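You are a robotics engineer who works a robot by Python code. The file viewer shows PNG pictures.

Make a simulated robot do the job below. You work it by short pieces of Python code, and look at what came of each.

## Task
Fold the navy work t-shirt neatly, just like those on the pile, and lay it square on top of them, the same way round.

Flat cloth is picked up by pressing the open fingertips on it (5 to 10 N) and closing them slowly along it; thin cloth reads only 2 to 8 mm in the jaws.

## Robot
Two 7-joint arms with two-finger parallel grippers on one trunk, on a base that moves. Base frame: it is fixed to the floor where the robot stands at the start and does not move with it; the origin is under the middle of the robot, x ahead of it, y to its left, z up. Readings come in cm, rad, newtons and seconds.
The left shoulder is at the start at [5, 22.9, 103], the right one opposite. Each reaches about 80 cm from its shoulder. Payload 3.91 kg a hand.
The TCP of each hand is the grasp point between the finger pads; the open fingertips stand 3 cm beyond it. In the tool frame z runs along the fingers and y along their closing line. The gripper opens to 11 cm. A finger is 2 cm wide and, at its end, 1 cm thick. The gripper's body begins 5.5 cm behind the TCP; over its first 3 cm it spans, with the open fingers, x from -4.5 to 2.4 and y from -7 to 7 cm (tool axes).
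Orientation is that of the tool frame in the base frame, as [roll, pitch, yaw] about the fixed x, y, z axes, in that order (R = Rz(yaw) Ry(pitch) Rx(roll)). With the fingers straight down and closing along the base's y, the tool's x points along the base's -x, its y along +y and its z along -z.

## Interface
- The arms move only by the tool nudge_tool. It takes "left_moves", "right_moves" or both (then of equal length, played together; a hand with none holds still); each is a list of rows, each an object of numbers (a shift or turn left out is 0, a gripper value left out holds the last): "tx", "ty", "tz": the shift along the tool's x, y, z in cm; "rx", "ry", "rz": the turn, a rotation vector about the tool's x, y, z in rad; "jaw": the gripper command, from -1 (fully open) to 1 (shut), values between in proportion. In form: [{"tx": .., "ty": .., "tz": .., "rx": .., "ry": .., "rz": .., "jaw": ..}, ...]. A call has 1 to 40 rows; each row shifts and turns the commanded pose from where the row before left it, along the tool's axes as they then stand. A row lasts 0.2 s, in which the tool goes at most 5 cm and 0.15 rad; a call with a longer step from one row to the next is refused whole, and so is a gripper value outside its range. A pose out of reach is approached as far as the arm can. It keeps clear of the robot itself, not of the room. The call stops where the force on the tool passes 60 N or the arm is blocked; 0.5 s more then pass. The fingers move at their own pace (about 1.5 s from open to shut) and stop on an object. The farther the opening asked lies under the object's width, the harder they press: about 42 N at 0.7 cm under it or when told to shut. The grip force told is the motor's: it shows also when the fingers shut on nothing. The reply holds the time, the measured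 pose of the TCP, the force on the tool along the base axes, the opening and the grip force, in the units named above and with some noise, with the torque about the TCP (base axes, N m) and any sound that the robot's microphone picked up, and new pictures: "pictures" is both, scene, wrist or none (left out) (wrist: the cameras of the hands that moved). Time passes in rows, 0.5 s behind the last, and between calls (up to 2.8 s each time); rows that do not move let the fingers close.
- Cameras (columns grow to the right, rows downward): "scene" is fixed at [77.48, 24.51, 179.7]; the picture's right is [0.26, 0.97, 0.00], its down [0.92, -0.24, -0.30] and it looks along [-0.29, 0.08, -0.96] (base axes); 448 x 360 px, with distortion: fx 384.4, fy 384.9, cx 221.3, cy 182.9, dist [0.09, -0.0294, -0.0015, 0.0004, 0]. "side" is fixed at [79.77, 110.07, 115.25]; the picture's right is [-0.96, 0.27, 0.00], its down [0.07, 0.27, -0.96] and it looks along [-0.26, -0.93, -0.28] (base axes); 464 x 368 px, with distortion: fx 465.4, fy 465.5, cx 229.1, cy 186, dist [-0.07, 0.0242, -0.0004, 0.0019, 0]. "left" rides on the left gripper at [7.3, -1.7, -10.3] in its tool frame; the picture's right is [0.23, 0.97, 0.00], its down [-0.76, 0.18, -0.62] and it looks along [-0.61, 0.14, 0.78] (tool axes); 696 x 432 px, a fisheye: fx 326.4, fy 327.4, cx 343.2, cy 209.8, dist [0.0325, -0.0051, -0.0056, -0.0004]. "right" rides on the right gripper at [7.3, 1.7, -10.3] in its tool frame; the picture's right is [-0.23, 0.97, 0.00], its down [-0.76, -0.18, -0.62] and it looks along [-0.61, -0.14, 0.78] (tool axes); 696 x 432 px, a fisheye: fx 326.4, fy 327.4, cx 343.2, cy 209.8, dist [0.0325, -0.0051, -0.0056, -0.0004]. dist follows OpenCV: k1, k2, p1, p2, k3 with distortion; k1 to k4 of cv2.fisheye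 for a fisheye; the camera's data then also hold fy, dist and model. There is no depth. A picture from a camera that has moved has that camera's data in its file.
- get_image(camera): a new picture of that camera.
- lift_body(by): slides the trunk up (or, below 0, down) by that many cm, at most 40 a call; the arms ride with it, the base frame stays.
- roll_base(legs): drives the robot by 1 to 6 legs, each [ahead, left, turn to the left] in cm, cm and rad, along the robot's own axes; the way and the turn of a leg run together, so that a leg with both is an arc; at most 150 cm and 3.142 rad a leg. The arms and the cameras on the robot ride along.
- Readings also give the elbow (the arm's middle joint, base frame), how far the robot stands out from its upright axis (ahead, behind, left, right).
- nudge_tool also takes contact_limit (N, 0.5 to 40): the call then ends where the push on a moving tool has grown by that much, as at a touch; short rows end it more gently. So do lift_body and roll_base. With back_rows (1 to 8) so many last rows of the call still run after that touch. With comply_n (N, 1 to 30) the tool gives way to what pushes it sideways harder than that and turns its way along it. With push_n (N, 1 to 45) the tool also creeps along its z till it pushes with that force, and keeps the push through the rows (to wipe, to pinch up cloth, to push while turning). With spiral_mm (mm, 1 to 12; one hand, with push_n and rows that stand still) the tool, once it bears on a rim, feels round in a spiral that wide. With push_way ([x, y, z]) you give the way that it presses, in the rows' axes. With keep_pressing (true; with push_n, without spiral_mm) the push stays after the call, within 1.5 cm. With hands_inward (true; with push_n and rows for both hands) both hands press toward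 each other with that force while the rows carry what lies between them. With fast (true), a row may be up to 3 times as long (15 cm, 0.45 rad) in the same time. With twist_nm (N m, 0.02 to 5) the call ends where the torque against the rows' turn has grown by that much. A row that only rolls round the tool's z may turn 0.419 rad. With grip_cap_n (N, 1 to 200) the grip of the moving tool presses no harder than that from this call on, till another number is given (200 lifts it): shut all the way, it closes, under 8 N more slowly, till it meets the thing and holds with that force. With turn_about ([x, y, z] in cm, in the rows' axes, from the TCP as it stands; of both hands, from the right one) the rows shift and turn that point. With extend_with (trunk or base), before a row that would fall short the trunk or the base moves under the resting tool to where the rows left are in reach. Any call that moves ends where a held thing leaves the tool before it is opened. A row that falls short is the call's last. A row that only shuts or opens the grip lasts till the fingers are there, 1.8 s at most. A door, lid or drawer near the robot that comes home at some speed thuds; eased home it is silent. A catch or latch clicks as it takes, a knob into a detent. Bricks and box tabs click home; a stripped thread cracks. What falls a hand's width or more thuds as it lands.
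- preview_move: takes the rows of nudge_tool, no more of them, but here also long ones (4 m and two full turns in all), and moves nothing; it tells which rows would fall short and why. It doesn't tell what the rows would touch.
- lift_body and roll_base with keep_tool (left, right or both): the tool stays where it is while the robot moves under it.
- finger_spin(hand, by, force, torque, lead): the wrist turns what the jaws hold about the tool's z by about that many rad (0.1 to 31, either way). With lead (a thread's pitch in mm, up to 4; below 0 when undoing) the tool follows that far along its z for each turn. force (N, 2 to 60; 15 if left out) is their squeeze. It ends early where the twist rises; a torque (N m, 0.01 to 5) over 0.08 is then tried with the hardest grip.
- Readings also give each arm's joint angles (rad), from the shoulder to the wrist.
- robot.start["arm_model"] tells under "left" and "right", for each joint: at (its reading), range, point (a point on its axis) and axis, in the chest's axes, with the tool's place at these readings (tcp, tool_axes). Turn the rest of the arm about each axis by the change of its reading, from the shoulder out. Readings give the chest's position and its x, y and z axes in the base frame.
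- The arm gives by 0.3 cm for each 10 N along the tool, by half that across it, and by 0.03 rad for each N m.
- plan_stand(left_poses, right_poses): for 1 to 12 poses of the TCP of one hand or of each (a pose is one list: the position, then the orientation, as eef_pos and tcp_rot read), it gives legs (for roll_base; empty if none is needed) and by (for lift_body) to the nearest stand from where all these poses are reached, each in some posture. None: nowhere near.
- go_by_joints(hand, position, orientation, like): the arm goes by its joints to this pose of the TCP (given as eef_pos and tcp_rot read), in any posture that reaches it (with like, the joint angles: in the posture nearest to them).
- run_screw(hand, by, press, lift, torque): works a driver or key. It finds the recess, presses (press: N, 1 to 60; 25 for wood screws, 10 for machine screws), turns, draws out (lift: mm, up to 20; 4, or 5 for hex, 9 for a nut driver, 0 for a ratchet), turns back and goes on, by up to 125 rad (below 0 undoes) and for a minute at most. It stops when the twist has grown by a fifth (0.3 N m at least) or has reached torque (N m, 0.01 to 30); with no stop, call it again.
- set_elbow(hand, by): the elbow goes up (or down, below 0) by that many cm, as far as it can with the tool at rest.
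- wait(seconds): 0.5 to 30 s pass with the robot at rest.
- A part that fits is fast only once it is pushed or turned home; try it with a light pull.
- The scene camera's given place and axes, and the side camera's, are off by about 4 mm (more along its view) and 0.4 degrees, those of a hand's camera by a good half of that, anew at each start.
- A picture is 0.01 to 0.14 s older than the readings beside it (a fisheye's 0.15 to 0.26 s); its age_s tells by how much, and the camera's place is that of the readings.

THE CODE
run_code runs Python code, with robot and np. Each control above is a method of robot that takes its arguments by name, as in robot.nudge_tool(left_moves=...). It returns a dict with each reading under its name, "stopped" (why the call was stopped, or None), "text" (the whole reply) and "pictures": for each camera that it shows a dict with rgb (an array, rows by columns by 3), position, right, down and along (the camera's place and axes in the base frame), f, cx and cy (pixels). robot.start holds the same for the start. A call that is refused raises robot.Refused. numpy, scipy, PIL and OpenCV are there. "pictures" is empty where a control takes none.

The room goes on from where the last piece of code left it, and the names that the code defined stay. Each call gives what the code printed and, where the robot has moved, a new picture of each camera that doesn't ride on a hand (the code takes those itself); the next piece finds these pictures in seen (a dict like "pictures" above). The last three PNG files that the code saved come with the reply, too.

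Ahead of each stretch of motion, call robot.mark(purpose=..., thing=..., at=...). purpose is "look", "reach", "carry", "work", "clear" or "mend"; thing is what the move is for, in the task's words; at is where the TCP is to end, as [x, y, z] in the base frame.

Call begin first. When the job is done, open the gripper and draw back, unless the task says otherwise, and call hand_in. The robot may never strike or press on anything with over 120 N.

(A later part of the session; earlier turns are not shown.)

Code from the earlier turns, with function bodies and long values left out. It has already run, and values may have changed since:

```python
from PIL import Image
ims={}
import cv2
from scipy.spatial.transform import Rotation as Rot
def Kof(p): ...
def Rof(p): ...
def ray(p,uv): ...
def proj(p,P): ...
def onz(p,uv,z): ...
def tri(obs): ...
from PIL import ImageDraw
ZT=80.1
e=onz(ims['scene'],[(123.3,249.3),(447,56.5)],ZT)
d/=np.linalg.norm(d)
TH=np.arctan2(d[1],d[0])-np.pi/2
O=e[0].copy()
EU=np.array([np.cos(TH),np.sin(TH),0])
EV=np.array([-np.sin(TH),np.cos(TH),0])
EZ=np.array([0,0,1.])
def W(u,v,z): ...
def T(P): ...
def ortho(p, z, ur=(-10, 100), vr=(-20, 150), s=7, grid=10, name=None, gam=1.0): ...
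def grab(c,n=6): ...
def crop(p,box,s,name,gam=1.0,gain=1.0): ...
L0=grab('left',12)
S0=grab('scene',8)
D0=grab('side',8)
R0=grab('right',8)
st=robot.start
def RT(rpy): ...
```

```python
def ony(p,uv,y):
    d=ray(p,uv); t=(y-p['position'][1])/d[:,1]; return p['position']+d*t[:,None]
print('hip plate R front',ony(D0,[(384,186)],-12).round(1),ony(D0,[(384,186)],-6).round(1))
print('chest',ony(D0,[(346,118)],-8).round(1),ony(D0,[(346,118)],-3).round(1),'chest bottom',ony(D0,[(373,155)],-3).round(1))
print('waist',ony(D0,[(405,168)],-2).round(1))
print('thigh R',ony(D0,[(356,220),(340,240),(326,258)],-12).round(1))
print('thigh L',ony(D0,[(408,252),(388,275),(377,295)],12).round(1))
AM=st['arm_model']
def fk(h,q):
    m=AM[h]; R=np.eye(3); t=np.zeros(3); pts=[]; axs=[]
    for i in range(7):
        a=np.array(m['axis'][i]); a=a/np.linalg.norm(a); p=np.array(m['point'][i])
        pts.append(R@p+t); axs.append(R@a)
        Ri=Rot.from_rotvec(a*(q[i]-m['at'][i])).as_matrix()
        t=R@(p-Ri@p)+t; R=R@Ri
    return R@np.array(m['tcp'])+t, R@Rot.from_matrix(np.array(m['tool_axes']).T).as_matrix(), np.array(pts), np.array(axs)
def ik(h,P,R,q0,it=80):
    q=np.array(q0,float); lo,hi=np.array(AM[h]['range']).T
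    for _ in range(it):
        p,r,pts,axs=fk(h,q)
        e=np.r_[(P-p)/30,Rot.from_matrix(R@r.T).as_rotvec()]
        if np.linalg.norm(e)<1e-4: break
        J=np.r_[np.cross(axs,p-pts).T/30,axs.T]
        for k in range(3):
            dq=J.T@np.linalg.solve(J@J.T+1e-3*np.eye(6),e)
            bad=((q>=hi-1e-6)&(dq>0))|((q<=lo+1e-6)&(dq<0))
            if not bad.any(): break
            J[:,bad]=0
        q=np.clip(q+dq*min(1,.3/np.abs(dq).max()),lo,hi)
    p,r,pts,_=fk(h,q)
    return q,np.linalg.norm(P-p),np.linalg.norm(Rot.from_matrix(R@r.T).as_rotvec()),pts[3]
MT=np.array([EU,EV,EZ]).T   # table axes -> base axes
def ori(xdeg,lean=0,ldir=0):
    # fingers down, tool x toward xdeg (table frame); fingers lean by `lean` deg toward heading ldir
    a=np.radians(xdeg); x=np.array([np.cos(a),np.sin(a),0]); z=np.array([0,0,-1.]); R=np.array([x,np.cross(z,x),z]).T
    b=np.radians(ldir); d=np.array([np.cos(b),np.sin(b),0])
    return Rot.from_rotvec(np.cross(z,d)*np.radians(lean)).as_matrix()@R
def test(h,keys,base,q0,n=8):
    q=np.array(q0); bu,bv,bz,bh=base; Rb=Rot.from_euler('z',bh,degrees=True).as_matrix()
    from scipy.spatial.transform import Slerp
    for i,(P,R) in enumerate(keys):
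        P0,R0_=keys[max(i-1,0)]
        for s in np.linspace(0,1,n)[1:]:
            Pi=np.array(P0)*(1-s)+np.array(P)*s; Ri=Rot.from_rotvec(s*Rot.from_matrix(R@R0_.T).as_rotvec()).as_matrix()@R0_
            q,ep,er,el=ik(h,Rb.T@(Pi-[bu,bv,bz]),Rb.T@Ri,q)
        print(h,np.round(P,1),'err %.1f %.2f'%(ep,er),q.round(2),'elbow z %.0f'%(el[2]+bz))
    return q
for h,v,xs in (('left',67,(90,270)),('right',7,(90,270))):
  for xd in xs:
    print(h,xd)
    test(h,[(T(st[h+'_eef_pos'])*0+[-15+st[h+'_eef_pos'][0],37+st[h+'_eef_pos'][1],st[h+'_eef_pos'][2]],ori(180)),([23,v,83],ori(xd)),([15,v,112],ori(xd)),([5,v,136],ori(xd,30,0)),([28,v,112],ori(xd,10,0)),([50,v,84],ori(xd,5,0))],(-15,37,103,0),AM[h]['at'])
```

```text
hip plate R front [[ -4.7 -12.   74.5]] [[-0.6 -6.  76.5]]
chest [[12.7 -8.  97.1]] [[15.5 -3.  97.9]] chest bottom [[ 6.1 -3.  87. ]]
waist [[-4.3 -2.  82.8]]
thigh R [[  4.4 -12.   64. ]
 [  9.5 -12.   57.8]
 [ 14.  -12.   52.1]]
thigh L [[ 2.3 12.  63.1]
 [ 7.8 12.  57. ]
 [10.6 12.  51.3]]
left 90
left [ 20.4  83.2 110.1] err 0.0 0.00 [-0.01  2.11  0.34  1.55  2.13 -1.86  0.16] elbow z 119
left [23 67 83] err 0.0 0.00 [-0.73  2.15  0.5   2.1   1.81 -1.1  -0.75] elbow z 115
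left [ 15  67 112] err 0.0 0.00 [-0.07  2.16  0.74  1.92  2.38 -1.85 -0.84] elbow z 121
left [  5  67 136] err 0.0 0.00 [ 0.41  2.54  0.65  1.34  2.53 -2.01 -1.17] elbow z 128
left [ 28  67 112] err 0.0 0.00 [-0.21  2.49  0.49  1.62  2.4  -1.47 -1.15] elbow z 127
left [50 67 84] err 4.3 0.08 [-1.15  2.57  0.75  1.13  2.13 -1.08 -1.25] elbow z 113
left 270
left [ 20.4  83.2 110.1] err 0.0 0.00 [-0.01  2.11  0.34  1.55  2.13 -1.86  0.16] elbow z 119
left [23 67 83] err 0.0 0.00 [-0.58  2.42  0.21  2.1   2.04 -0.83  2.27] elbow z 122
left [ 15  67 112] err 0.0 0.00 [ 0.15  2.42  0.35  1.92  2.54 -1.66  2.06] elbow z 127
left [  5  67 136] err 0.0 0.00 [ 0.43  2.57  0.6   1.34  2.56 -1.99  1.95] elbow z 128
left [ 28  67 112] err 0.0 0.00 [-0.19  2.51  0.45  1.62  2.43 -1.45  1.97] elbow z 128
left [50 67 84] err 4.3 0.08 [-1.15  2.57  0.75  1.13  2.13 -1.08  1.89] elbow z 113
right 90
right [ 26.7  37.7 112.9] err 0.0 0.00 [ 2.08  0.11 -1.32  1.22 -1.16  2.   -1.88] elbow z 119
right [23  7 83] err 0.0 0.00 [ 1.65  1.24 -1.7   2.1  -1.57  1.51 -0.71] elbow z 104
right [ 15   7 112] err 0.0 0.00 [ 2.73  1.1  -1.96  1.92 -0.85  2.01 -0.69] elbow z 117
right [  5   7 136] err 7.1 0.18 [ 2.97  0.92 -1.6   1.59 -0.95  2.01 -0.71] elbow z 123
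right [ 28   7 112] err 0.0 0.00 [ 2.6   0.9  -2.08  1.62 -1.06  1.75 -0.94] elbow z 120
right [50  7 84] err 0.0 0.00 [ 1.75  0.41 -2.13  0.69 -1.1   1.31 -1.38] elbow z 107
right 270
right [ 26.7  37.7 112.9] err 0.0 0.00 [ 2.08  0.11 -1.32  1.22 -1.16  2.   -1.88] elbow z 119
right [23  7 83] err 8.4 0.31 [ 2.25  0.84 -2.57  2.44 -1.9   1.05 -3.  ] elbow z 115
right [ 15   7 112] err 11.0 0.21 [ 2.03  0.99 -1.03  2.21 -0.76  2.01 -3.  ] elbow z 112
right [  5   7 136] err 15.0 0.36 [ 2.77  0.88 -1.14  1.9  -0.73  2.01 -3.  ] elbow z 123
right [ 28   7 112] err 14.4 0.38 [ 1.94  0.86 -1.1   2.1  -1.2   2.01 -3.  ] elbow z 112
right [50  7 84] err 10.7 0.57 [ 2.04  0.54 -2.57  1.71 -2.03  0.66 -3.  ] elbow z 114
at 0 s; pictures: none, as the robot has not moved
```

```python
S=dict(st)
def upd(r):
    global S
    for k,v in r.items():
        if k not in('pictures',): S[k]=v
    return r
def pose(h):
    return T(S[h+'_eef_pos']), MT.T@RT(S[h+'_tcp_rot'])
def base():
    x,y,hd=S['robot x, y, heading']; b=T([x,y,0]); return b[0],b[1],hd-TH
def show():
    print('t',S['clock'],'stopped',S['stopped'],'base',np.round(base(),3),'chest z',S['chest position'][2])
    for h in('left','right'):
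        P,R=pose(h)
        print(' ',h,P.round(2),'x',R[:,0].round(2),'z',R[:,2].round(2),'w',S[h+'_width'],'g',S[h+'_grasp_force'],'F',(MT.T@np.array(S[h+'_force'])).round(1),'elb',T(S[h+'_elbow']).round(0),'q',np.round(S[h+'_joint angles'],2))
def leg(u,v,hd):
    bu,bv,bh=base(); th=hd-bh
    d=Rot.from_euler('z',-bh).as_matrix()[:2,:2]@np.array([u-bu,v-bv])
    if abs(th)>1e-4:
        V=np.array([[np.sin(th),-(1-np.cos(th))],[1-np.cos(th),np.sin(th)]])/th
        d=np.linalg.solve(V,d)
    return [float(d[0]),float(d[1]),float(th)]
lg=leg(-25,37.5,0); print(lg)
robot.mark(purpose='reach',thing='navy work t-shirt',at=W(10.4,83.7,110).round(1).tolist())
r=upd(robot.roll_base(legs=[lg])); print(r['text']); show()
L1=grab('left',10); R1=grab('right',6)
crop(L1,(0,0,696,432),2,'a.png',0.7,1.2); crop(R1,(0,0,696,432),2,'b.png',0.7,1.2)
```

```text
[28.676034423363046, 28.47831897898199, 0.29537406141215083]
clock: 3.2
left_eef_pos: [44.01, 87.12, 110.11]
left_tcp_rot: [3.14, 0.005, -2.841]
left_force: [0.3, -0.3, -0.4]
left_ft_torque: [0.04, 0.04, 0.0]
left_width: 11.0
left_grasp_force: 0.1
left_joint angles: [-0.003, 2.108, 0.337, 1.557, 2.126, -1.859, 0.168]
left_elbow: [15.99, 81.61, 119.37]
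right_eef_pos: [63.38, 45.48, 112.94]
right_tcp_rot: [-3.138, 0.0, -2.841]
right_force: [0.1, -0.1, 0.0]
right_ft_torque: [0.01, 0.02, 0.0]
right_width: 11.0
right_grasp_force: 0.0
right_joint angles: [2.082, 0.106, -1.321, 1.213, -1.161, 2.009, -1.88]
right_elbow: [61.3, 18.69, 118.59]
trunk travel left (down, up): [-25.0, 25.3]
robot x, y, heading: [23.13, 32.54, 0.294]
stands out: [46.0, 30.0, 56.0, 31.0]
chest position: [23.75, 32.55, 102.98]
chest axes: [[0.9562, 0.2929, 0.0004], [-0.2929, 0.9562, 0.0002], [-0.0003, -0.0003, 1.0]]
t 3.2 stopped None base [-2.5327e+01  3.7982e+01 -2.0000e-03] chest z 102.98
  left [ 10.58  84.08 110.11] x [-1. -0. -0.] z [ 0.  0. -1.] w 11.0 g 0.1 F [ 0.2 -0.4 -0.4] elb [-18.  87. 119.] q [-0.    2.11  0.34  1.56  2.13 -1.86  0.17]
  right [ 16.95  38.6  112.94] x [-1. -0.  0.] z [ 0. -0. -1.] w 11.0 g 0.0 F [ 0.1 -0.1  0. ] elb [  7.  14. 119.] q [ 2.08  0.11 -1.32  1.21 -1.16  2.01 -1.88]
at 3 s; pictures: scene, side, a.png, b.png
```

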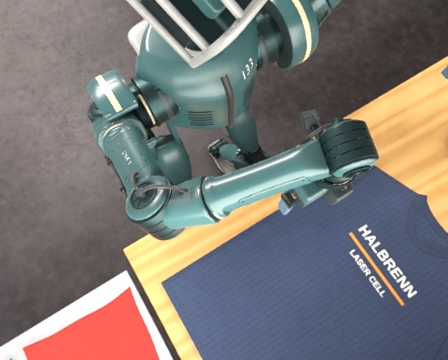

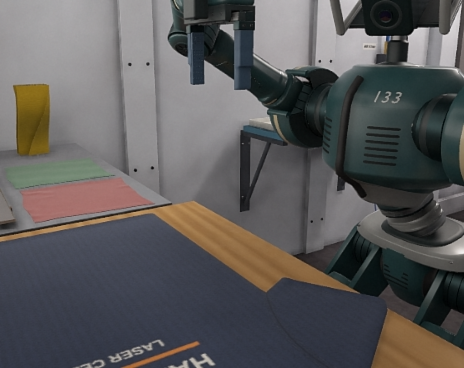

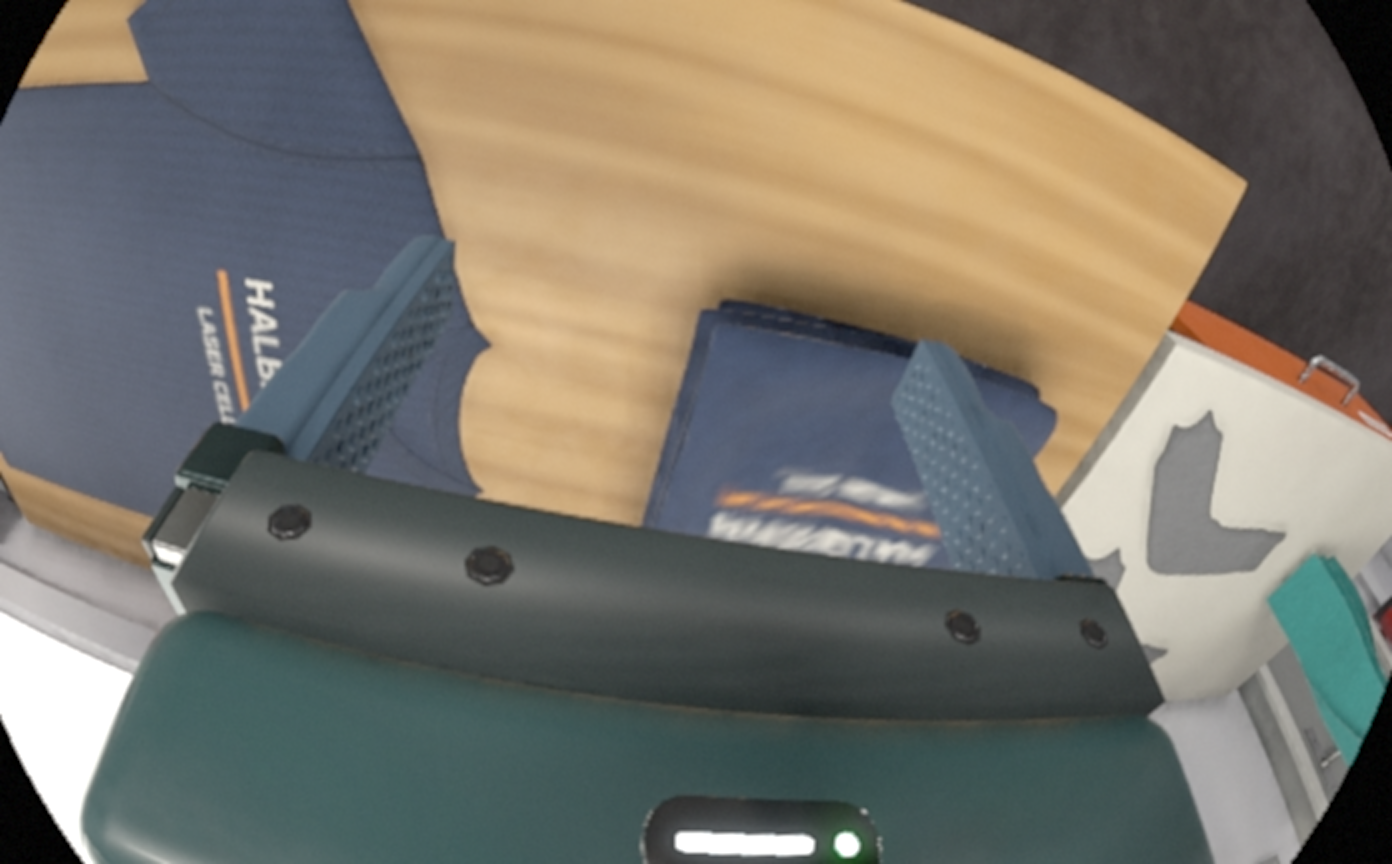

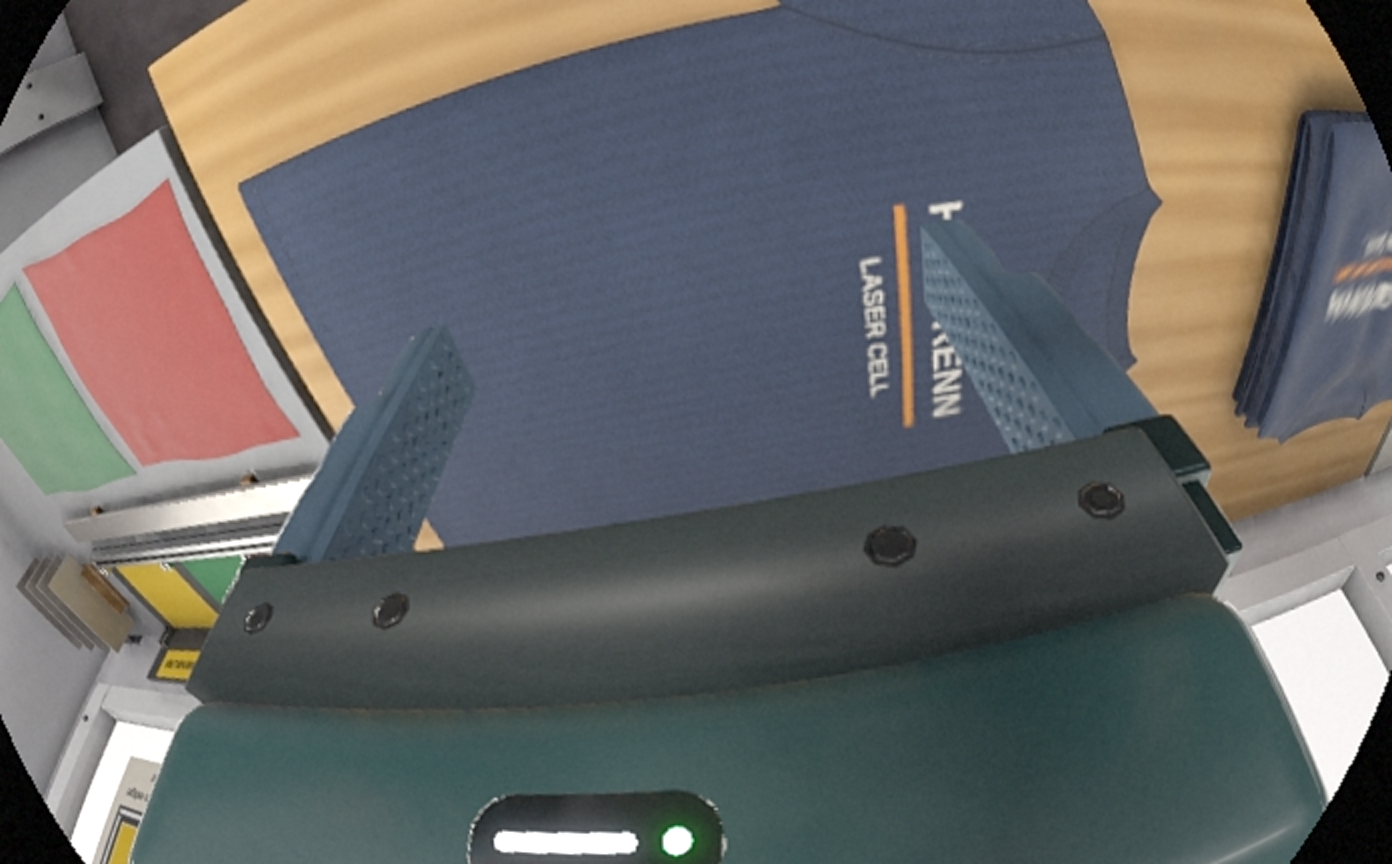

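```python
from scipy.optimize import least_squares
def sc(uv,s): return (np.array(uv,float)+.5)/s-.5
OBS={'L1':(L1,2,dict(sl=(127,19),pit=(149,80),sh=(421,157),c1=(490,346),c2=(484,491),o1=(222,271),tl=(1247,184))),
'R1':(R1,2,dict(tc=(148,69),hem=(238,184),pit=(779,8),sh=(1107,38),c1=(1162,203),c2=(1137,363),o1=(899,205),o2=(909,427))),
'L0':(L0,2,dict(tc=(152,320),sl=(648,359),pit=(678,408),o1=(754,536))),
'R0':(R0,2,dict(tc=(776,305),hem=(884,399),sl=(1262,180),pit=(1278,216),o1=(1315,323),o2=(1298,451))),
'S':(S0,3,dict(tc=(369,748),hem=(484,848),sl=(845,559),pit=(891,592),sh=(1131,500),c1=(1281,587),o1=(1051,699),o2=(1209,915))),
'D':(D0,2,dict(tc=(388,402),hem=(309,427),sl=(567,555),pit=(533,584),o1=(398,687)))}
def corr(p,c):
    R=Rof(p); q=dict(p); Rn=Rot.from_rotvec(c[:3]).as_matrix().T@R
    q['right'],q['down'],q['along']=Rn; q['position']=p['position']+c[3:6]@R; return q
names=['tc','hem','sl','pit','sh','c1','c2','o1','o2','tl']
init={}
for k,(p,s,o) in OBS.items():
    for n,uv in o.items(): init[n]=onz(p,sc(uv,s),80.2)[0,:2]
cams=['L','R','S','D']
def res(x):
    C=x[:24].reshape(4,6); z=x[24]; X=x[25:].reshape(-1,2); r=[]
    for k,(p,s,o) in OBS.items():
        q=corr(p,C[cams.index(k[0])])
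        for n,uv in o.items():
            r+=list((proj(q,np.r_[X[names.index(n)],z+(0 if n in('tc','tl') else .2)])[0]-sc(uv,s))/.6)
    for i in range(4):
        r+=list(C[i,:3]/(.01 if i<2 else .006))+list(C[i,3:]/.35)
    return np.array(r)
x0=np.r_[np.zeros(24),80.1,np.array([init[n] for n in names]).ravel()]
so=least_squares(res,x0); x=so.x
print('rms',np.sqrt(np.mean(so.fun**2)),'z',x[24]); CAL=dict(zip(['left','right','scene','side'],x[:24].reshape(4,6)))
for k,v in CAL.items(): print(k,np.degrees(v[:3]).round(2),v[3:].round(2))
for n,X in zip(names,x[25:].reshape(-1,2)): print(n,T(np.r_[X,80]).round(2))
L0c,L1c=corr(L0,CAL['left']),corr(L1,CAL['left']); R0c,R1c=corr(R0,CAL['right']),corr(R1,CAL['right'])
crop(L1,(300,130,560,300),5,'a.png',0.7,1.5); crop(R1,(590,40,696,240),6,'b.png',0.7,1.5)
```

```text
rms 0.697455849418069 z 80.35382609425876
left [ 0.44 -0.38 -0.29] [ 0.38 -0.3   0.15]
right [ 0.15 -0.18  0.22] [ 0.32  0.49 -0.12]
scene [-0.37  0.18  0.24] [0.07 0.09 0.01]
side [0.   0.17 0.27] [-0.17 -0.05  0.39]
tc [ 0.61 -0.   80.  ]
hem [12.89  4.14 80.  ]
sl [ 8.41 43.6  80.  ]
pit [13.06 45.5  80.  ]
sh [17.16 68.31 80.  ]
c1 [30.46 74.1  80.  ]
c2 [45.96 74.1  80.  ]
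o1 [27.96 51.4  80.  ]
o2 [48.29 51.34 80.  ]
tl [  1.43 126.03  80.  ]
at 3 s; pictures: a.png, b.png
```

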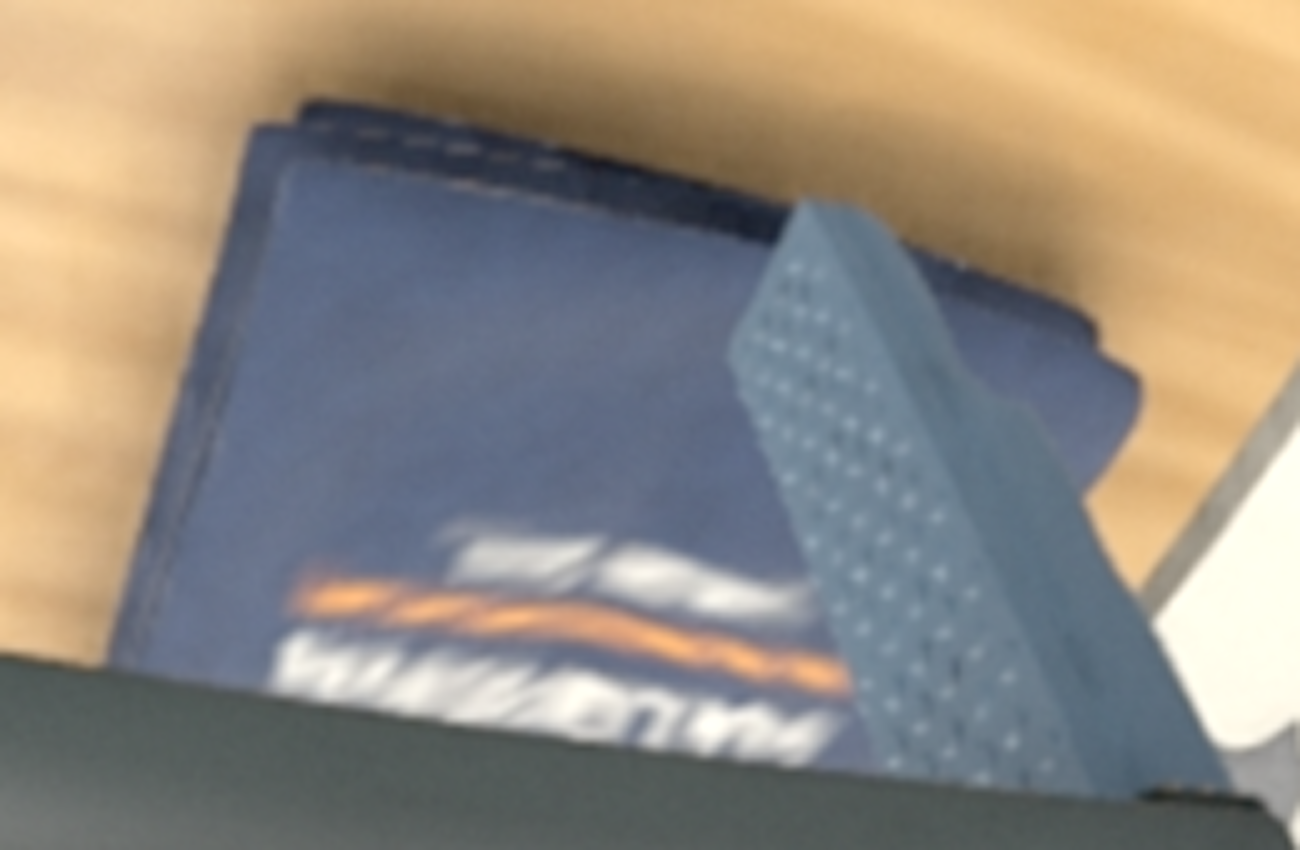

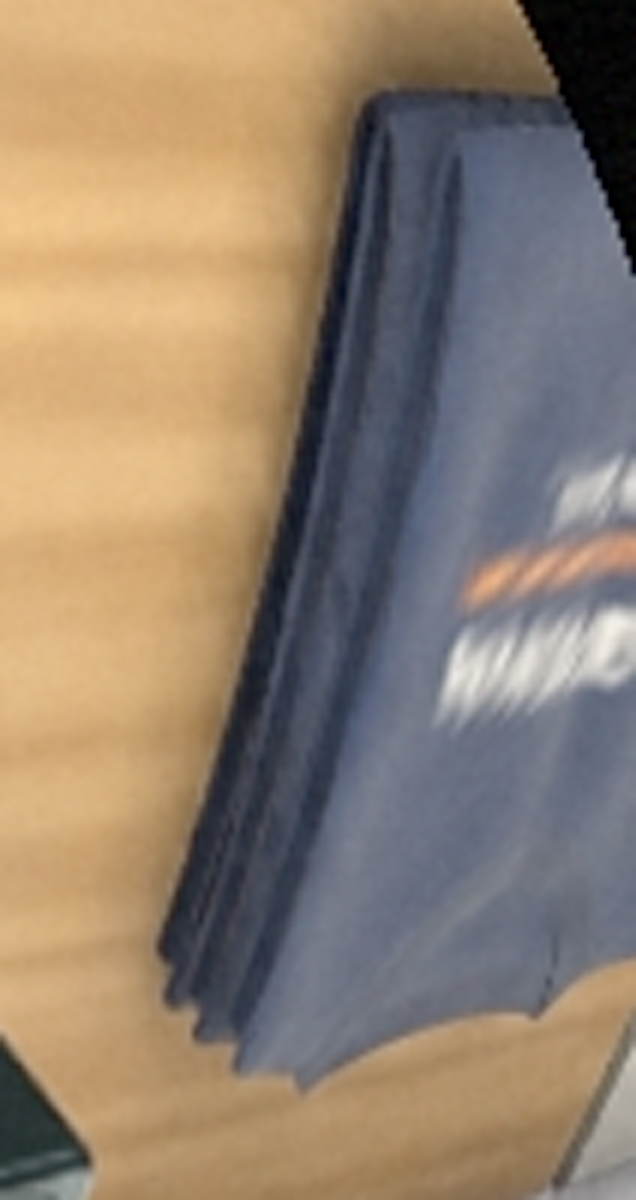

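```python
# re-anchor the table frame on the fitted corners
Xs=dict(zip(names,x[25:].reshape(-1,2)))
d=Xs['tl']-Xs['tc']; TH=np.arctan2(d[1],d[0])-np.pi/2; O=np.r_[Xs['tc'],0]
EU=np.array([np.cos(TH),np.sin(TH),0]); EV=np.array([-np.sin(TH),np.cos(TH),0]); MT=np.array([EU,EV,EZ]).T; ZT=80.35
for n in names: print(n,T(np.r_[Xs[n],80]).round(2))
a=lambda uv:sc(uv,5)+(300,130); b=lambda uv:sc(uv,6)+(590,40); c=lambda uv:sc(uv,6)+(520,200)
for n,o in dict(orange=[(L1c,a((298,598))),(R1c,b((466,597))),(L0c,c((282,580)))],
   nearR=[(L1c,a((288,160))),(R1c,b((455,128))),(L0c,c((340,296)))],
   nearL=[(L1c,a((1140,376))),(L0c,c((848,238)))],
   collar=[(R1c,b((538,1020))),(L0c,c((368,780)))]).items():
    X,e=tri(o); print(n,T(X).round(1),e)
ims_=[ortho(p,85.5,ur=(15,70),vr=(80,130),s=9,grid=5,gam=.7) for p in (L0c,L1c,R1c)]
o=Image.new('RGB',(1350,495)); [o.paste(i,(450*k,0)) for k,i in enumerate(ims_)]; o.save('a.png')
ortho(R1c,ZT+.2,ur=(-5,85),vr=(-5,95),s=10,grid=5,gam=.7,name='b.png')
show()
```

```text
tc [ 0.  0. 80.]
hem [12.25  4.22 80.  ]
sl [ 7.51 43.65 80.  ]
pit [12.15 45.58 80.  ]
sh [16.11 68.42 80.  ]
c1 [29.37 74.29 80.  ]
c2 [44.87 74.39 80.  ]
o1 [27.01 51.58 80.  ]
o2 [47.34 51.65 80.  ]
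tl [  0.   126.03  80.  ]
orange [35.3 93.  85.8] [array([-0.1,  0. ]), array([-0.6, -0.3]), array([0.5, 0.3])]
nearR [21.3 88.9 85. ] [array([-0.2, -1. ]), array([-0.9,  0.4]), array([1. , 0.5])]
nearL [ 21.6 115.6  84.9] [array([-0.2,  0.1]), array([ 0.1, -0.1])]
collar [ 56.8 110.5  84. ] [array([-0.6, -0.4]), array([0.4, 0.4])]
t 3.2 stopped None base [-2.6185e+01  3.7815e+01  4.0000e-03] chest z 102.98
  left [  9.43  84.15 110.11] x [-1.   -0.01 -0.  ] z [ 0.  0. -1.] w 11.0 g 0.1 F [ 0.2 -0.4 -0.4] elb [-19.  87. 119.] q [-0.    2.11  0.34  1.56  2.13 -1.86  0.17]
  right [ 16.08  38.71 112.94] x [-1.   -0.01  0.  ] z [ 0. -0. -1.] w 11.0 g 0.0 F [ 0.1 -0.1  0. ] elb [  6.  14. 119.] q [ 2.08  0.11 -1.32  1.21 -1.16  2.01 -1.88]
at 3 s; pictures: a.png, b.png
```

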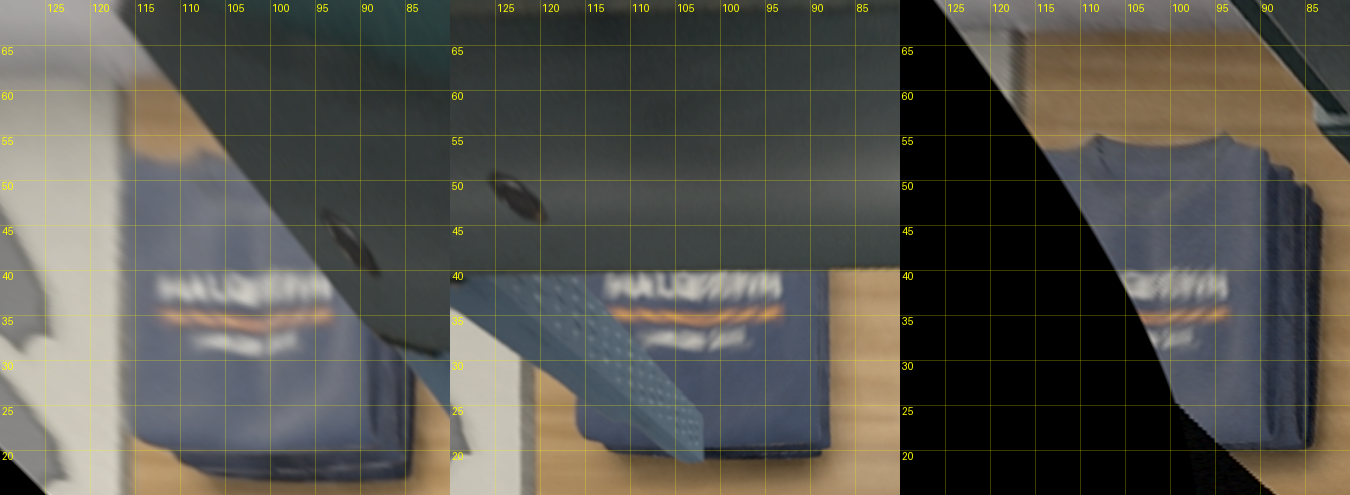

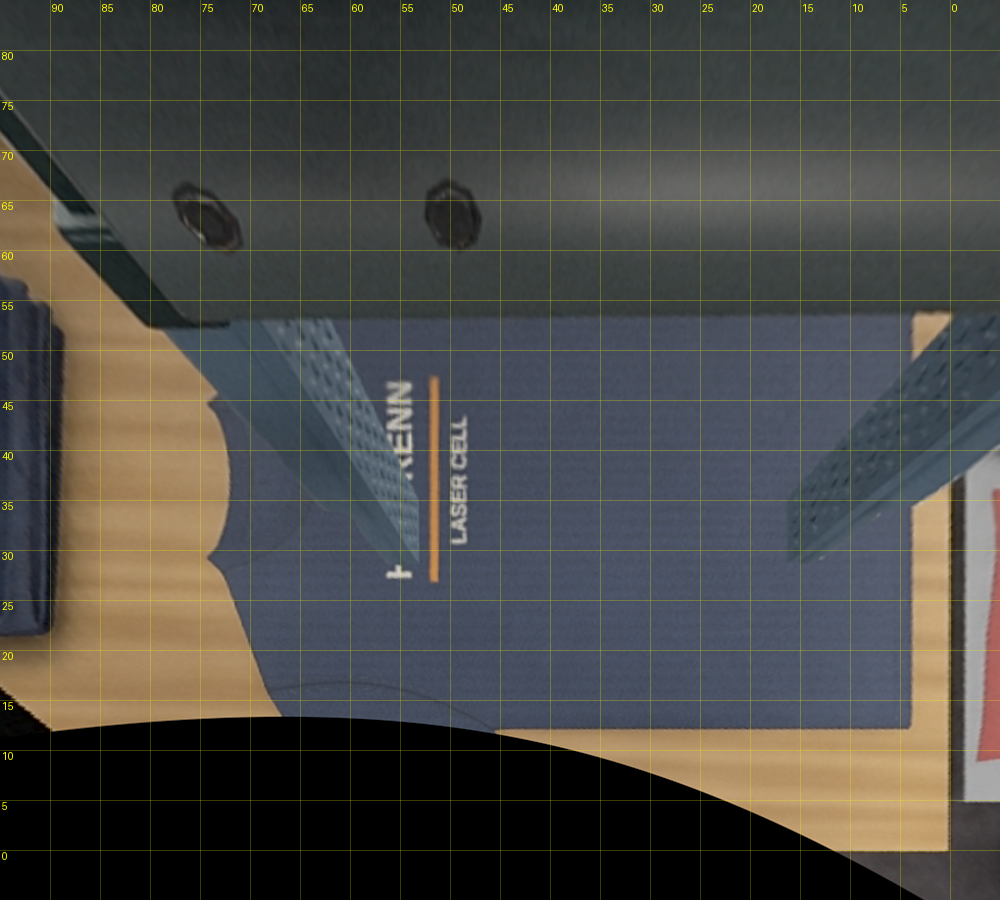

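```python
from scipy.interpolate import PchipInterpolator, CubicSpline
from scipy.spatial.transform import RotationSpline, Slerp
def jaw(w): return float(np.clip(1-2*w/11,-1,1))
def to_rows(h,Ps,Rs,ws=None,start=None):
    P0,R0_=start or pose(h); rows=[]
    for i,(P,R) in enumerate(zip(Ps,Rs)):
        t=R0_.T@(np.array(P)-P0); rv=Rot.from_matrix(R0_.T@R).as_rotvec()
        row=dict(tx=t[0],ty=t[1],tz=t[2],rx=rv[0],ry=rv[1],rz=rv[2]); row={k:round(float(v),5) for k,v in row.items()}
        if ws is not None and ws[i] is not None: row['jaw']=jaw(ws[i])
        rows.append(row); P0,R0_=np.array(P),R
    return rows
def ease(n,a=.2):
    t=(np.arange(n)+.5)/n; v=np.minimum(1,np.minimum(t,1-t)/a+.15); s=np.cumsum(v); return s/s[-1]
def curve(h,keys,n,ts=None,start=None,a=.2):
    P0,R0_=start or pose(h)
    Ps=np.array([P0]+[k[0] for k in keys],float); Rs=[R0_]+[k[1] for k in keys]
    if ts is None:
        d=np.linalg.norm(np.diff(Ps,axis=0),axis=1)+1e-3; ts=np.r_[0,np.cumsum(d)]/d.sum()
    s=np.clip(ease(n,a),0,1)
    P=PchipInterpolator(ts,Ps)(s); R=Slerp(ts,Rot.from_matrix(np.array(Rs)))(s).as_matrix()
    return P,R
def stats(rows):
    return max(np.linalg.norm([r['tx'],r['ty'],r['tz']]) for r in rows).round(2),max(np.linalg.norm([r['rx'],r['ry'],r['rz']]) for r in rows).round(3)
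def go(l=None,r=None,**kw):
    a={}
    if l is not None: a['left_moves']=l
    if r is not None: a['right_moves']=r
    rr=upd(robot.nudge_tool(**a,**kw)); show()
    ex=[x for x in rr['text'].split('\n') if not x.startswith(('left_e','right_e','left_t','right_t','left_f','right_f','left_w','right_w','left_g','right_g','left_j','right_j','clock','trunk','robot x','stands','chest'))]
    if ex: print(ex)
    return rr
def pv(l=None,r=None):
    a={}
    if l is not None: a['left_moves']=l
    if r is not None: a['right_moves']=r
    print(robot.preview_move(**a)['text'])
def cam(c,n=4): return corr(grab(c,n),CAL[c])
UF=23.5; VL=68.6; VR=6.3
n=15
Pl,Rl=curve('left',[([21,71,95],ori(105)),([UF,VL,85.2],ori(90))],n)
Pr,Rr=curve('right',[([22,10,96],ori(105)),([UF,VR,85.2],ori(90))],n,ts=[0,.77,1])
rl=to_rows('left',Pl,Rl,[4.5]*n); rr_=to_rows('right',Pr,Rr,[4.5]*n); print(stats(rl),stats(rr_))
pv(rl,rr_)
# and the whole lift and lay-down from this stand
def chain(h,keys,start=None): return to_rows(h,[k[0] for k in keys],[k[1] for k in keys],start=start)
def big(v): return [([UF,v,85.2],ori(90)),([UF,v,83.4],ori(90)),([20,v,105],ori(90,10,0)),([8,v,128],ori(90,30,0)),([-1,v,137],ori(90,40,0)),([12,v,126],ori(90,25,0)),([32,v,104],ori(90,0,0))]
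pv(chain('left',big(VL)),chain('right',big(VR)))
```

```text
(np.float64(2.81), np.float64(0.148)) (np.float64(3.97), np.float64(0.133))
every row is in reach
left hand would fall short: row 7 (row 7: joint 1, 2 at its end (1 is at the shoulder); short by 0.5 cm and 0.017 rad; another posture of the arm reaches the last pose; with extend_with the robot looks for a place from which the rows are in reach)
right hand would fall short: row 5, 6 (row 5: joint 1, 6 at its end (1 is at the shoulder); short by 9.2 cm and 0.122 rad; another posture of the arm reaches the last pose; with extend_with the robot looks for a place from which the rows are in reach)
at 3 s; pictures: scene, side
```

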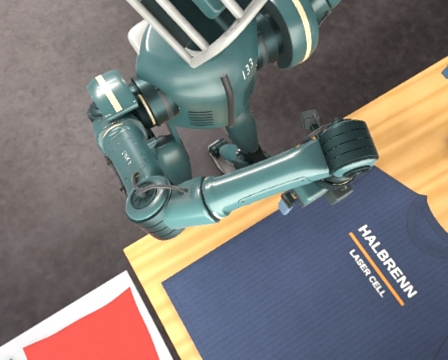

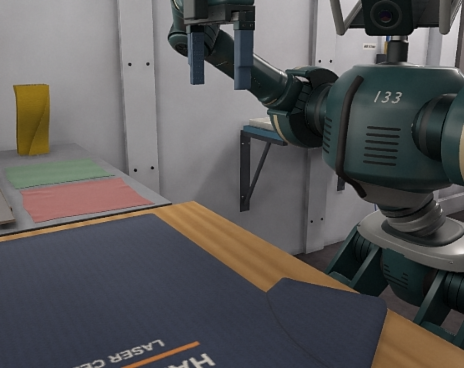

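```python
def ik2(h,P,R,q0,it=40,gain=.15):
    q=np.array(q0,float); lo,hi=np.array(AM[h]['range']).T
    for k in range(it):
        p,r,pts,axs=fk(h,q)
        e=np.r_[(P-p)/30,Rot.from_matrix(R@r.T).as_rotvec()]
        J=np.r_[np.cross(axs,p-pts).T/30,axs.T]
        Jp=J.T@np.linalg.inv(J@J.T+1e-4*np.eye(6))
        m=(q-(lo+hi)/2)/((hi-lo)/2); g=-m**5; g[3]=0
        dq=Jp@e+(np.eye(7)-Jp@J)@g*gain*(k<it-8)
        q=np.clip(q+dq*min(1,.2/max(1e-9,np.abs(dq).max())),lo,hi)
    return ik(h,P,R,q,20)
def test2(h,keys,q0,n=5,quiet=False):
    q=np.array(q0)
    def rel(k):
        P,R,(bu,bv,bz,bh)=k; Rb=Rot.from_euler('z',bh,degrees=True).as_matrix()
        return Rb.T@(np.array(P,float)-[bu,bv,bz]),Rb.T@R
    for i,k in enumerate(keys):
        P,R=rel(k); P0,R0_=rel(keys[max(i-1,0)]); worst=0
        for s in np.linspace(0,1,n)[1:]:
            Ri=Rot.from_rotvec(s*Rot.from_matrix(R@R0_.T).as_rotvec()).as_matrix()@R0_
            q,ep,er,el=ik2(h,P0*(1-s)+P*s,Ri,q,20); worst=max(worst,ep+20*er)
        if not quiet: print(h,np.round(k[0],1),k[2],'err %.1f'%worst,q.round(2),'elbow',(el+[k[2][0],k[2][1],k[2][2]]).round(0))
    return q
A=(-26,37.8,122,0); B=(-11,37.8,122,0); C=(-18,37.8,122,0)
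def s1(v): return [([UF,v,83.4],ori(90),A),([16,v,112],ori(90,10,0),A),([-1,v,137],ori(90,35,0),A),([12,v,125],ori(90,20,0),A),([31,v,105],ori(90,0,0),A),([31,v,105],ori(90,0,0),B),([50,v,84],ori(90,8,0),B)]
ql=test2('left',s1(VL)+[([3,56,83.4],ori(90),C),([22,56,103],ori(90),C),([42,56,85],ori(90),C)],[1.3,.9,1.4,1.5,1.3,-1.2,-1])
qr=test2('right',s1(VR)+[([13.5,VR,83.4],ori(90),C),([22,VR,93],ori(90),C),([32,VR,85],ori(90,20,180),C)],AM['right']['at'])
```

```text
left [23.5 68.6 83.4] (-26, 37.8, 122, 0) err 0.0 [ 0.48  0.39 -0.23  1.4   0.46 -1.8  -1.42] elbow [-6. 72. 97.]
left [ 16.   68.6 112. ] (-26, 37.8, 122, 0) err 0.0 [ 1.36  1.16 -1.02  2.03  1.52 -1.81 -0.76] elbow [ -7.  88. 120.]
left [ -1.   68.6 137. ] (-26, 37.8, 122, 0) err 0.0 [ 2.79  1.28 -1.5   2.14  2.1  -2.01 -0.59] elbow [-17.  90. 132.]
left [ 12.   68.6 125. ] (-26, 37.8, 122, 0) err 0.0 [ 2.18  1.24 -1.51  2.07  1.8  -1.8  -0.71] elbow [-11.  89. 129.]
left [ 31.   68.6 105. ] (-26, 37.8, 122, 0) err 0.0 [ 1.66  0.74 -1.66  1.2   1.64 -1.57 -1.11] elbow [  3.  80. 124.]
left [ 31.   68.6 105. ] (-11, 37.8, 122, 0) err 0.0 [ 1.66  1.16 -1.62  1.94  1.62 -1.59 -0.79] elbow [  8.  88. 123.]
left [50.  68.6 84. ] (-11, 37.8, 122, 0) err 0.0 [ 1.19  0.55 -1.48  0.85  1.35 -1.14 -1.25] elbow [ 19.  75. 112.]
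left [ 3.  56.  83.4] (-18, 37.8, 122, 0) err 0.0 [ 0.73  0.98 -1.62  2.4   0.7  -1.44 -0.07] elbow [ -0.  85. 108.]
left [ 22  56 103] (-18, 37.8, 122, 0) err 0.0 [ 1.52  0.86 -1.51  2.04  1.55 -1.6  -0.39] elbow [  9.  83. 121.]
left [42 56 85] (-18, 37.8, 122, 0) err 0.0 [ 1.24  0.3  -1.53  0.77  1.38 -1.31 -1.08] elbow [ 16.  68. 112.]
right [23.5  6.3 83.4] (-26, 37.8, 122, 0) err 0.0 [ 1.18  0.86 -1.61  1.39 -1.77  1.2  -0.99] elbow [ -1.  -7. 114.]
right [ 16.    6.3 112. ] (-26, 37.8, 122, 0) err 0.0 [ 1.73  1.23 -1.46  2.02 -1.53  1.66 -0.78] elbow [ -9. -14. 124.]
right [ -1.    6.3 137. ] (-26, 37.8, 122, 0) err 0.0 [ 2.84  1.3  -1.56  2.13 -1.04  2.01 -0.62] elbow [-18. -14. 132.]
right [ 12.    6.3 125. ] (-26, 37.8, 122, 0) err 0.0 [ 2.2   1.26 -1.52  2.06 -1.34  1.8  -0.74] elbow [-12. -14. 129.]
right [ 31.    6.3 105. ] (-26, 37.8, 122, 0) err 0.0 [ 1.7   0.74 -1.73  1.19 -1.45  1.54 -1.13] elbow [  3.  -5. 125.]
right [ 31.    6.3 105. ] (-11, 37.8, 122, 0) err 0.0 [ 1.71  1.17 -1.68  1.93 -1.51  1.57 -0.81] elbow [  8. -13. 124.]
right [50.   6.3 84. ] (-11, 37.8, 122, 0) err 0.0 [ 1.24  0.56 -1.6   0.84 -1.69  1.1  -1.26] elbow [ 20.   0. 113.]
right [13.5  6.3 83.4] (-18, 37.8, 122, 0) err 0.0 [ 0.95  1.28 -1.59  2.09 -2.06  1.15 -0.65] elbow [ -4. -14. 116.]
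right [22.   6.3 93. ] (-18, 37.8, 122, 0) err 0.0 [ 1.17  1.18 -1.42  1.96 -1.8   1.42 -0.79] elbow [ -0. -13. 117.]
right [32.   6.3 85. ] (-18, 37.8, 122, 0) err 0.0 [ 1.25  0.64 -1.64  0.99 -1.53  1.54 -1.22] elbow [ 12.  -2. 114.]
at 3 s; pictures: none, as the robot has not moved
```

```python
def chest():
    return np.array(S['chest position']),np.array(S['chest axes']).T
def relpose(P,R):
    c,Rc=chest(); return Rc.T@(W(*P)-c),Rc.T@MT@R
Pt,Rt=[22.5,69,93],ori(90)
qt,ep,er,el=ik2('left',*relpose(Pt,Rt),[1.6,.8,-1.6,1.4,1.4,-1.5,-1]); print(qt.round(2),ep,er,el)
q0=np.array(S['left_joint angles']); c,Rc=chest()
for s in np.linspace(0,1,9):
    p,R,pts,_=fk('left',q0*(1-s)+qt*s); print(round(s,2),T(c+Rc@p).round(0),(MT.T@Rc@R)[:,2].round(2),T(c+Rc@pts[3]).round(0))
```

```text
[ 1.84  0.97 -1.66  1.62  1.73 -1.7  -0.93] 5.329070518200751e-15 4.2610722298457353e-16 [23.45901507 47.40902784  4.85735998]
0.0 [  9.  84. 110.] [ 0.01  0.   -1.  ] [-19.  87. 119.]
0.12 [  7.  88. 106.] [ 0.04 -0.1  -0.99] [-22.  89. 115.]
0.25 [  7.  90. 101.] [ 0.06 -0.21 -0.98] [-23.  91. 111.]
0.38 [ 8. 89. 97.] [ 0.05 -0.3  -0.95] [-21.  91. 106.]
0.5 [11. 86. 93.] [ 0.02 -0.35 -0.93] [-18.  92. 103.]
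0.62 [15. 81. 91.] [-0.02 -0.36 -0.93] [-14.  91. 101.]
0.75 [18. 77. 90.] [-0.05 -0.3  -0.95] [-10.  90. 102.]
0.88 [20. 72. 91.] [-0.05 -0.18 -0.98] [ -6.  88. 104.]
1.0 [23. 69. 93.] [-0. -0. -1.] [ -2.  85. 108.]
at 3 s; pictures: none, as the robot has not moved
```

```python
def rpy(R): return Rot.from_matrix(MT@R).as_euler('xyz').tolist()
def mark(p,t,P): robot.mark(purpose=p,thing=t,at=W(*P).round(1).tolist())
SH='navy work t-shirt'
mark('reach',SH,[UF,VL,85])
r=upd(robot.go_by_joints(hand='left',position=W(22.5,69,95).tolist(),orientation=rpy(ori(90)),like=qt.tolist())); show()
n=15
Pl,Rl=curve('left',[([UF,VL,85.0],ori(90))],n)
Pr,Rr=curve('right',[([22,10,96],ori(105)),([UF,VR,85.0],ori(90))],n,ts=[0,.77,1])
rl=to_rows('left',Pl,Rl,[4.5]*n); rr_=to_rows('right',Pr,Rr,[4.5]*n); print(stats(rl),stats(rr_))
go(rl,rr_)
La,Ra=cam('left'),cam('right')
crop(La,(0,0,696,432),1.6,'a.png',0.7,1.2); crop(Ra,(0,0,696,432),1.6,'b.png',0.7,1.2)
```

```text
t 7.5 stopped None base [-2.6157e+01  3.7838e+01  4.0000e-03] chest z 103.0
  left [22.49 69.07 94.96] x [-0.  1. -0.] z [ 0.  0. -1.] w 11.0 g 0.1 F [ 0.6 -0.4  0.4] elb [ -2.  85. 108.] q [ 1.81  0.96 -1.56  1.6   1.71 -1.78 -0.93]
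  right [ 16.12  38.76 112.94] x [-1.   -0.01  0.  ] z [-0. -0. -1.] w 11.0 g 0.0 F [-0.1 -0.3  0.1] elb [  6.  14. 119.] q [ 2.08  0.11 -1.33  1.21 -1.16  2.   -1.88]
(np.float64(0.78), np.float64(0.0)) (np.float64(4.04), np.float64(0.133))
t 10.9 stopped None base [-2.6157e+01  3.7838e+01  4.0000e-03] chest z 103.09
  left [23.5  68.51 85.08] x [0. 1. 0.] z [ 0.  0. -1.] w 4.54 g 0.0 F [ 0.3 -0.3  1. ] elb [ -2.  85. 104.] q [ 1.64  0.96 -1.64  1.62  1.61 -1.56 -0.92]
  right [23.49  6.18 84.93] x [ 0.  1. -0.] z [-0.  0. -1.] w 4.48 g 0.1 F [ 5.  -2.1 -0.9] elb [ -2.  -9. 109.] q [ 1.93  0.96 -2.04  1.63 -1.37  1.39 -0.95]
["left joints allow a turn about the tool's z of: [2.094, -3.84]", "right joints allow a turn about the tool's z of: [4.014, -1.92]"]
at 11 s; pictures: scene, side, a.png, b.png
```

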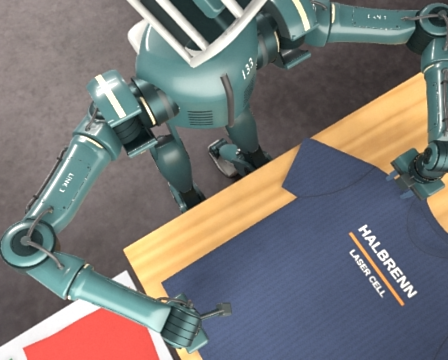

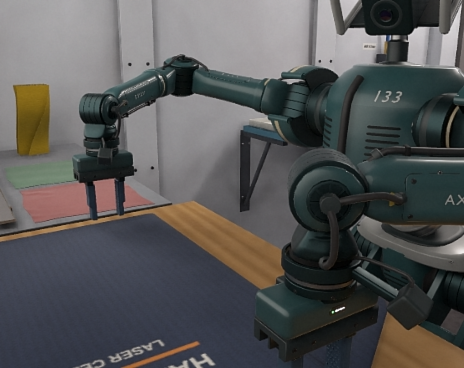

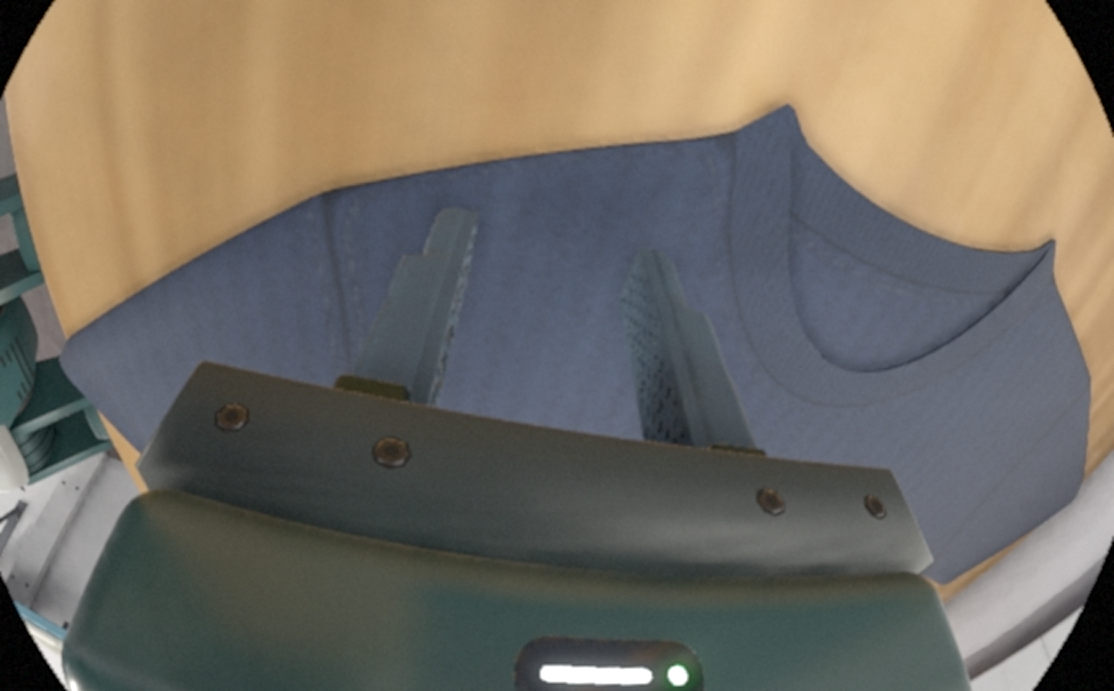

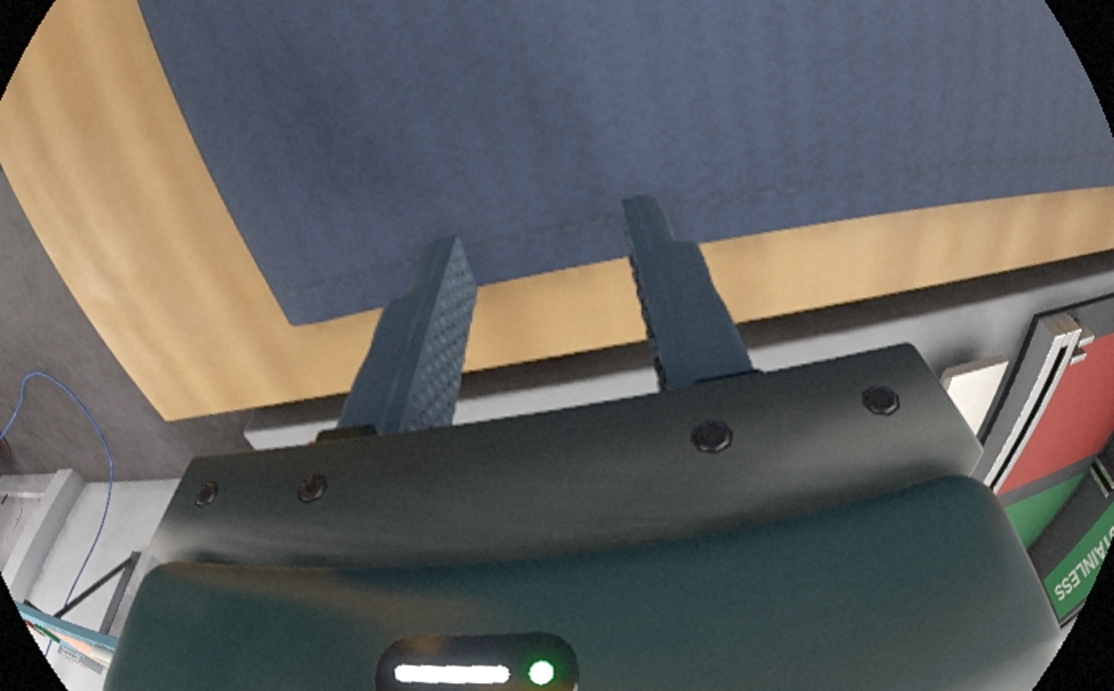

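```python
def marks(im,ur,vr,s,pts,col=(255,0,0)):
    dr=ImageDraw.Draw(im)
    for u,v in pts:
        x,y=(vr[1]-v)*s,(ur[1]-u)*s; dr.ellipse([x-3,y-3,x+3,y+3],outline=col)
    return im
def pair(ims_,name):
    o=Image.new('RGB',(sum(i.width for i in ims_),max(i.height for i in ims_))); x=0
    for i in ims_: o.paste(i,(x,0)); x+=i.width
    o.save(name)
a=marks(ortho(La,ZT+.3,ur=(5,50),vr=(52,80),s=18,grid=5,gam=.7),(5,50),(52,80),18,[(UF,VL)])
b=marks(ortho(Ra,ZT+.3,ur=(5,50),vr=(-5,23),s=18,grid=5,gam=.7),(5,50),(-5,23),18,[(UF,VR)])
pair([a,b],'a.png')
crop(La,(430,50,696,270),4,'b.png',0.7,1.4)
r=robot.get_image(camera='scene'); print(r['text'])
```

```text
taken
at 11 s; pictures: a.png, b.png
```

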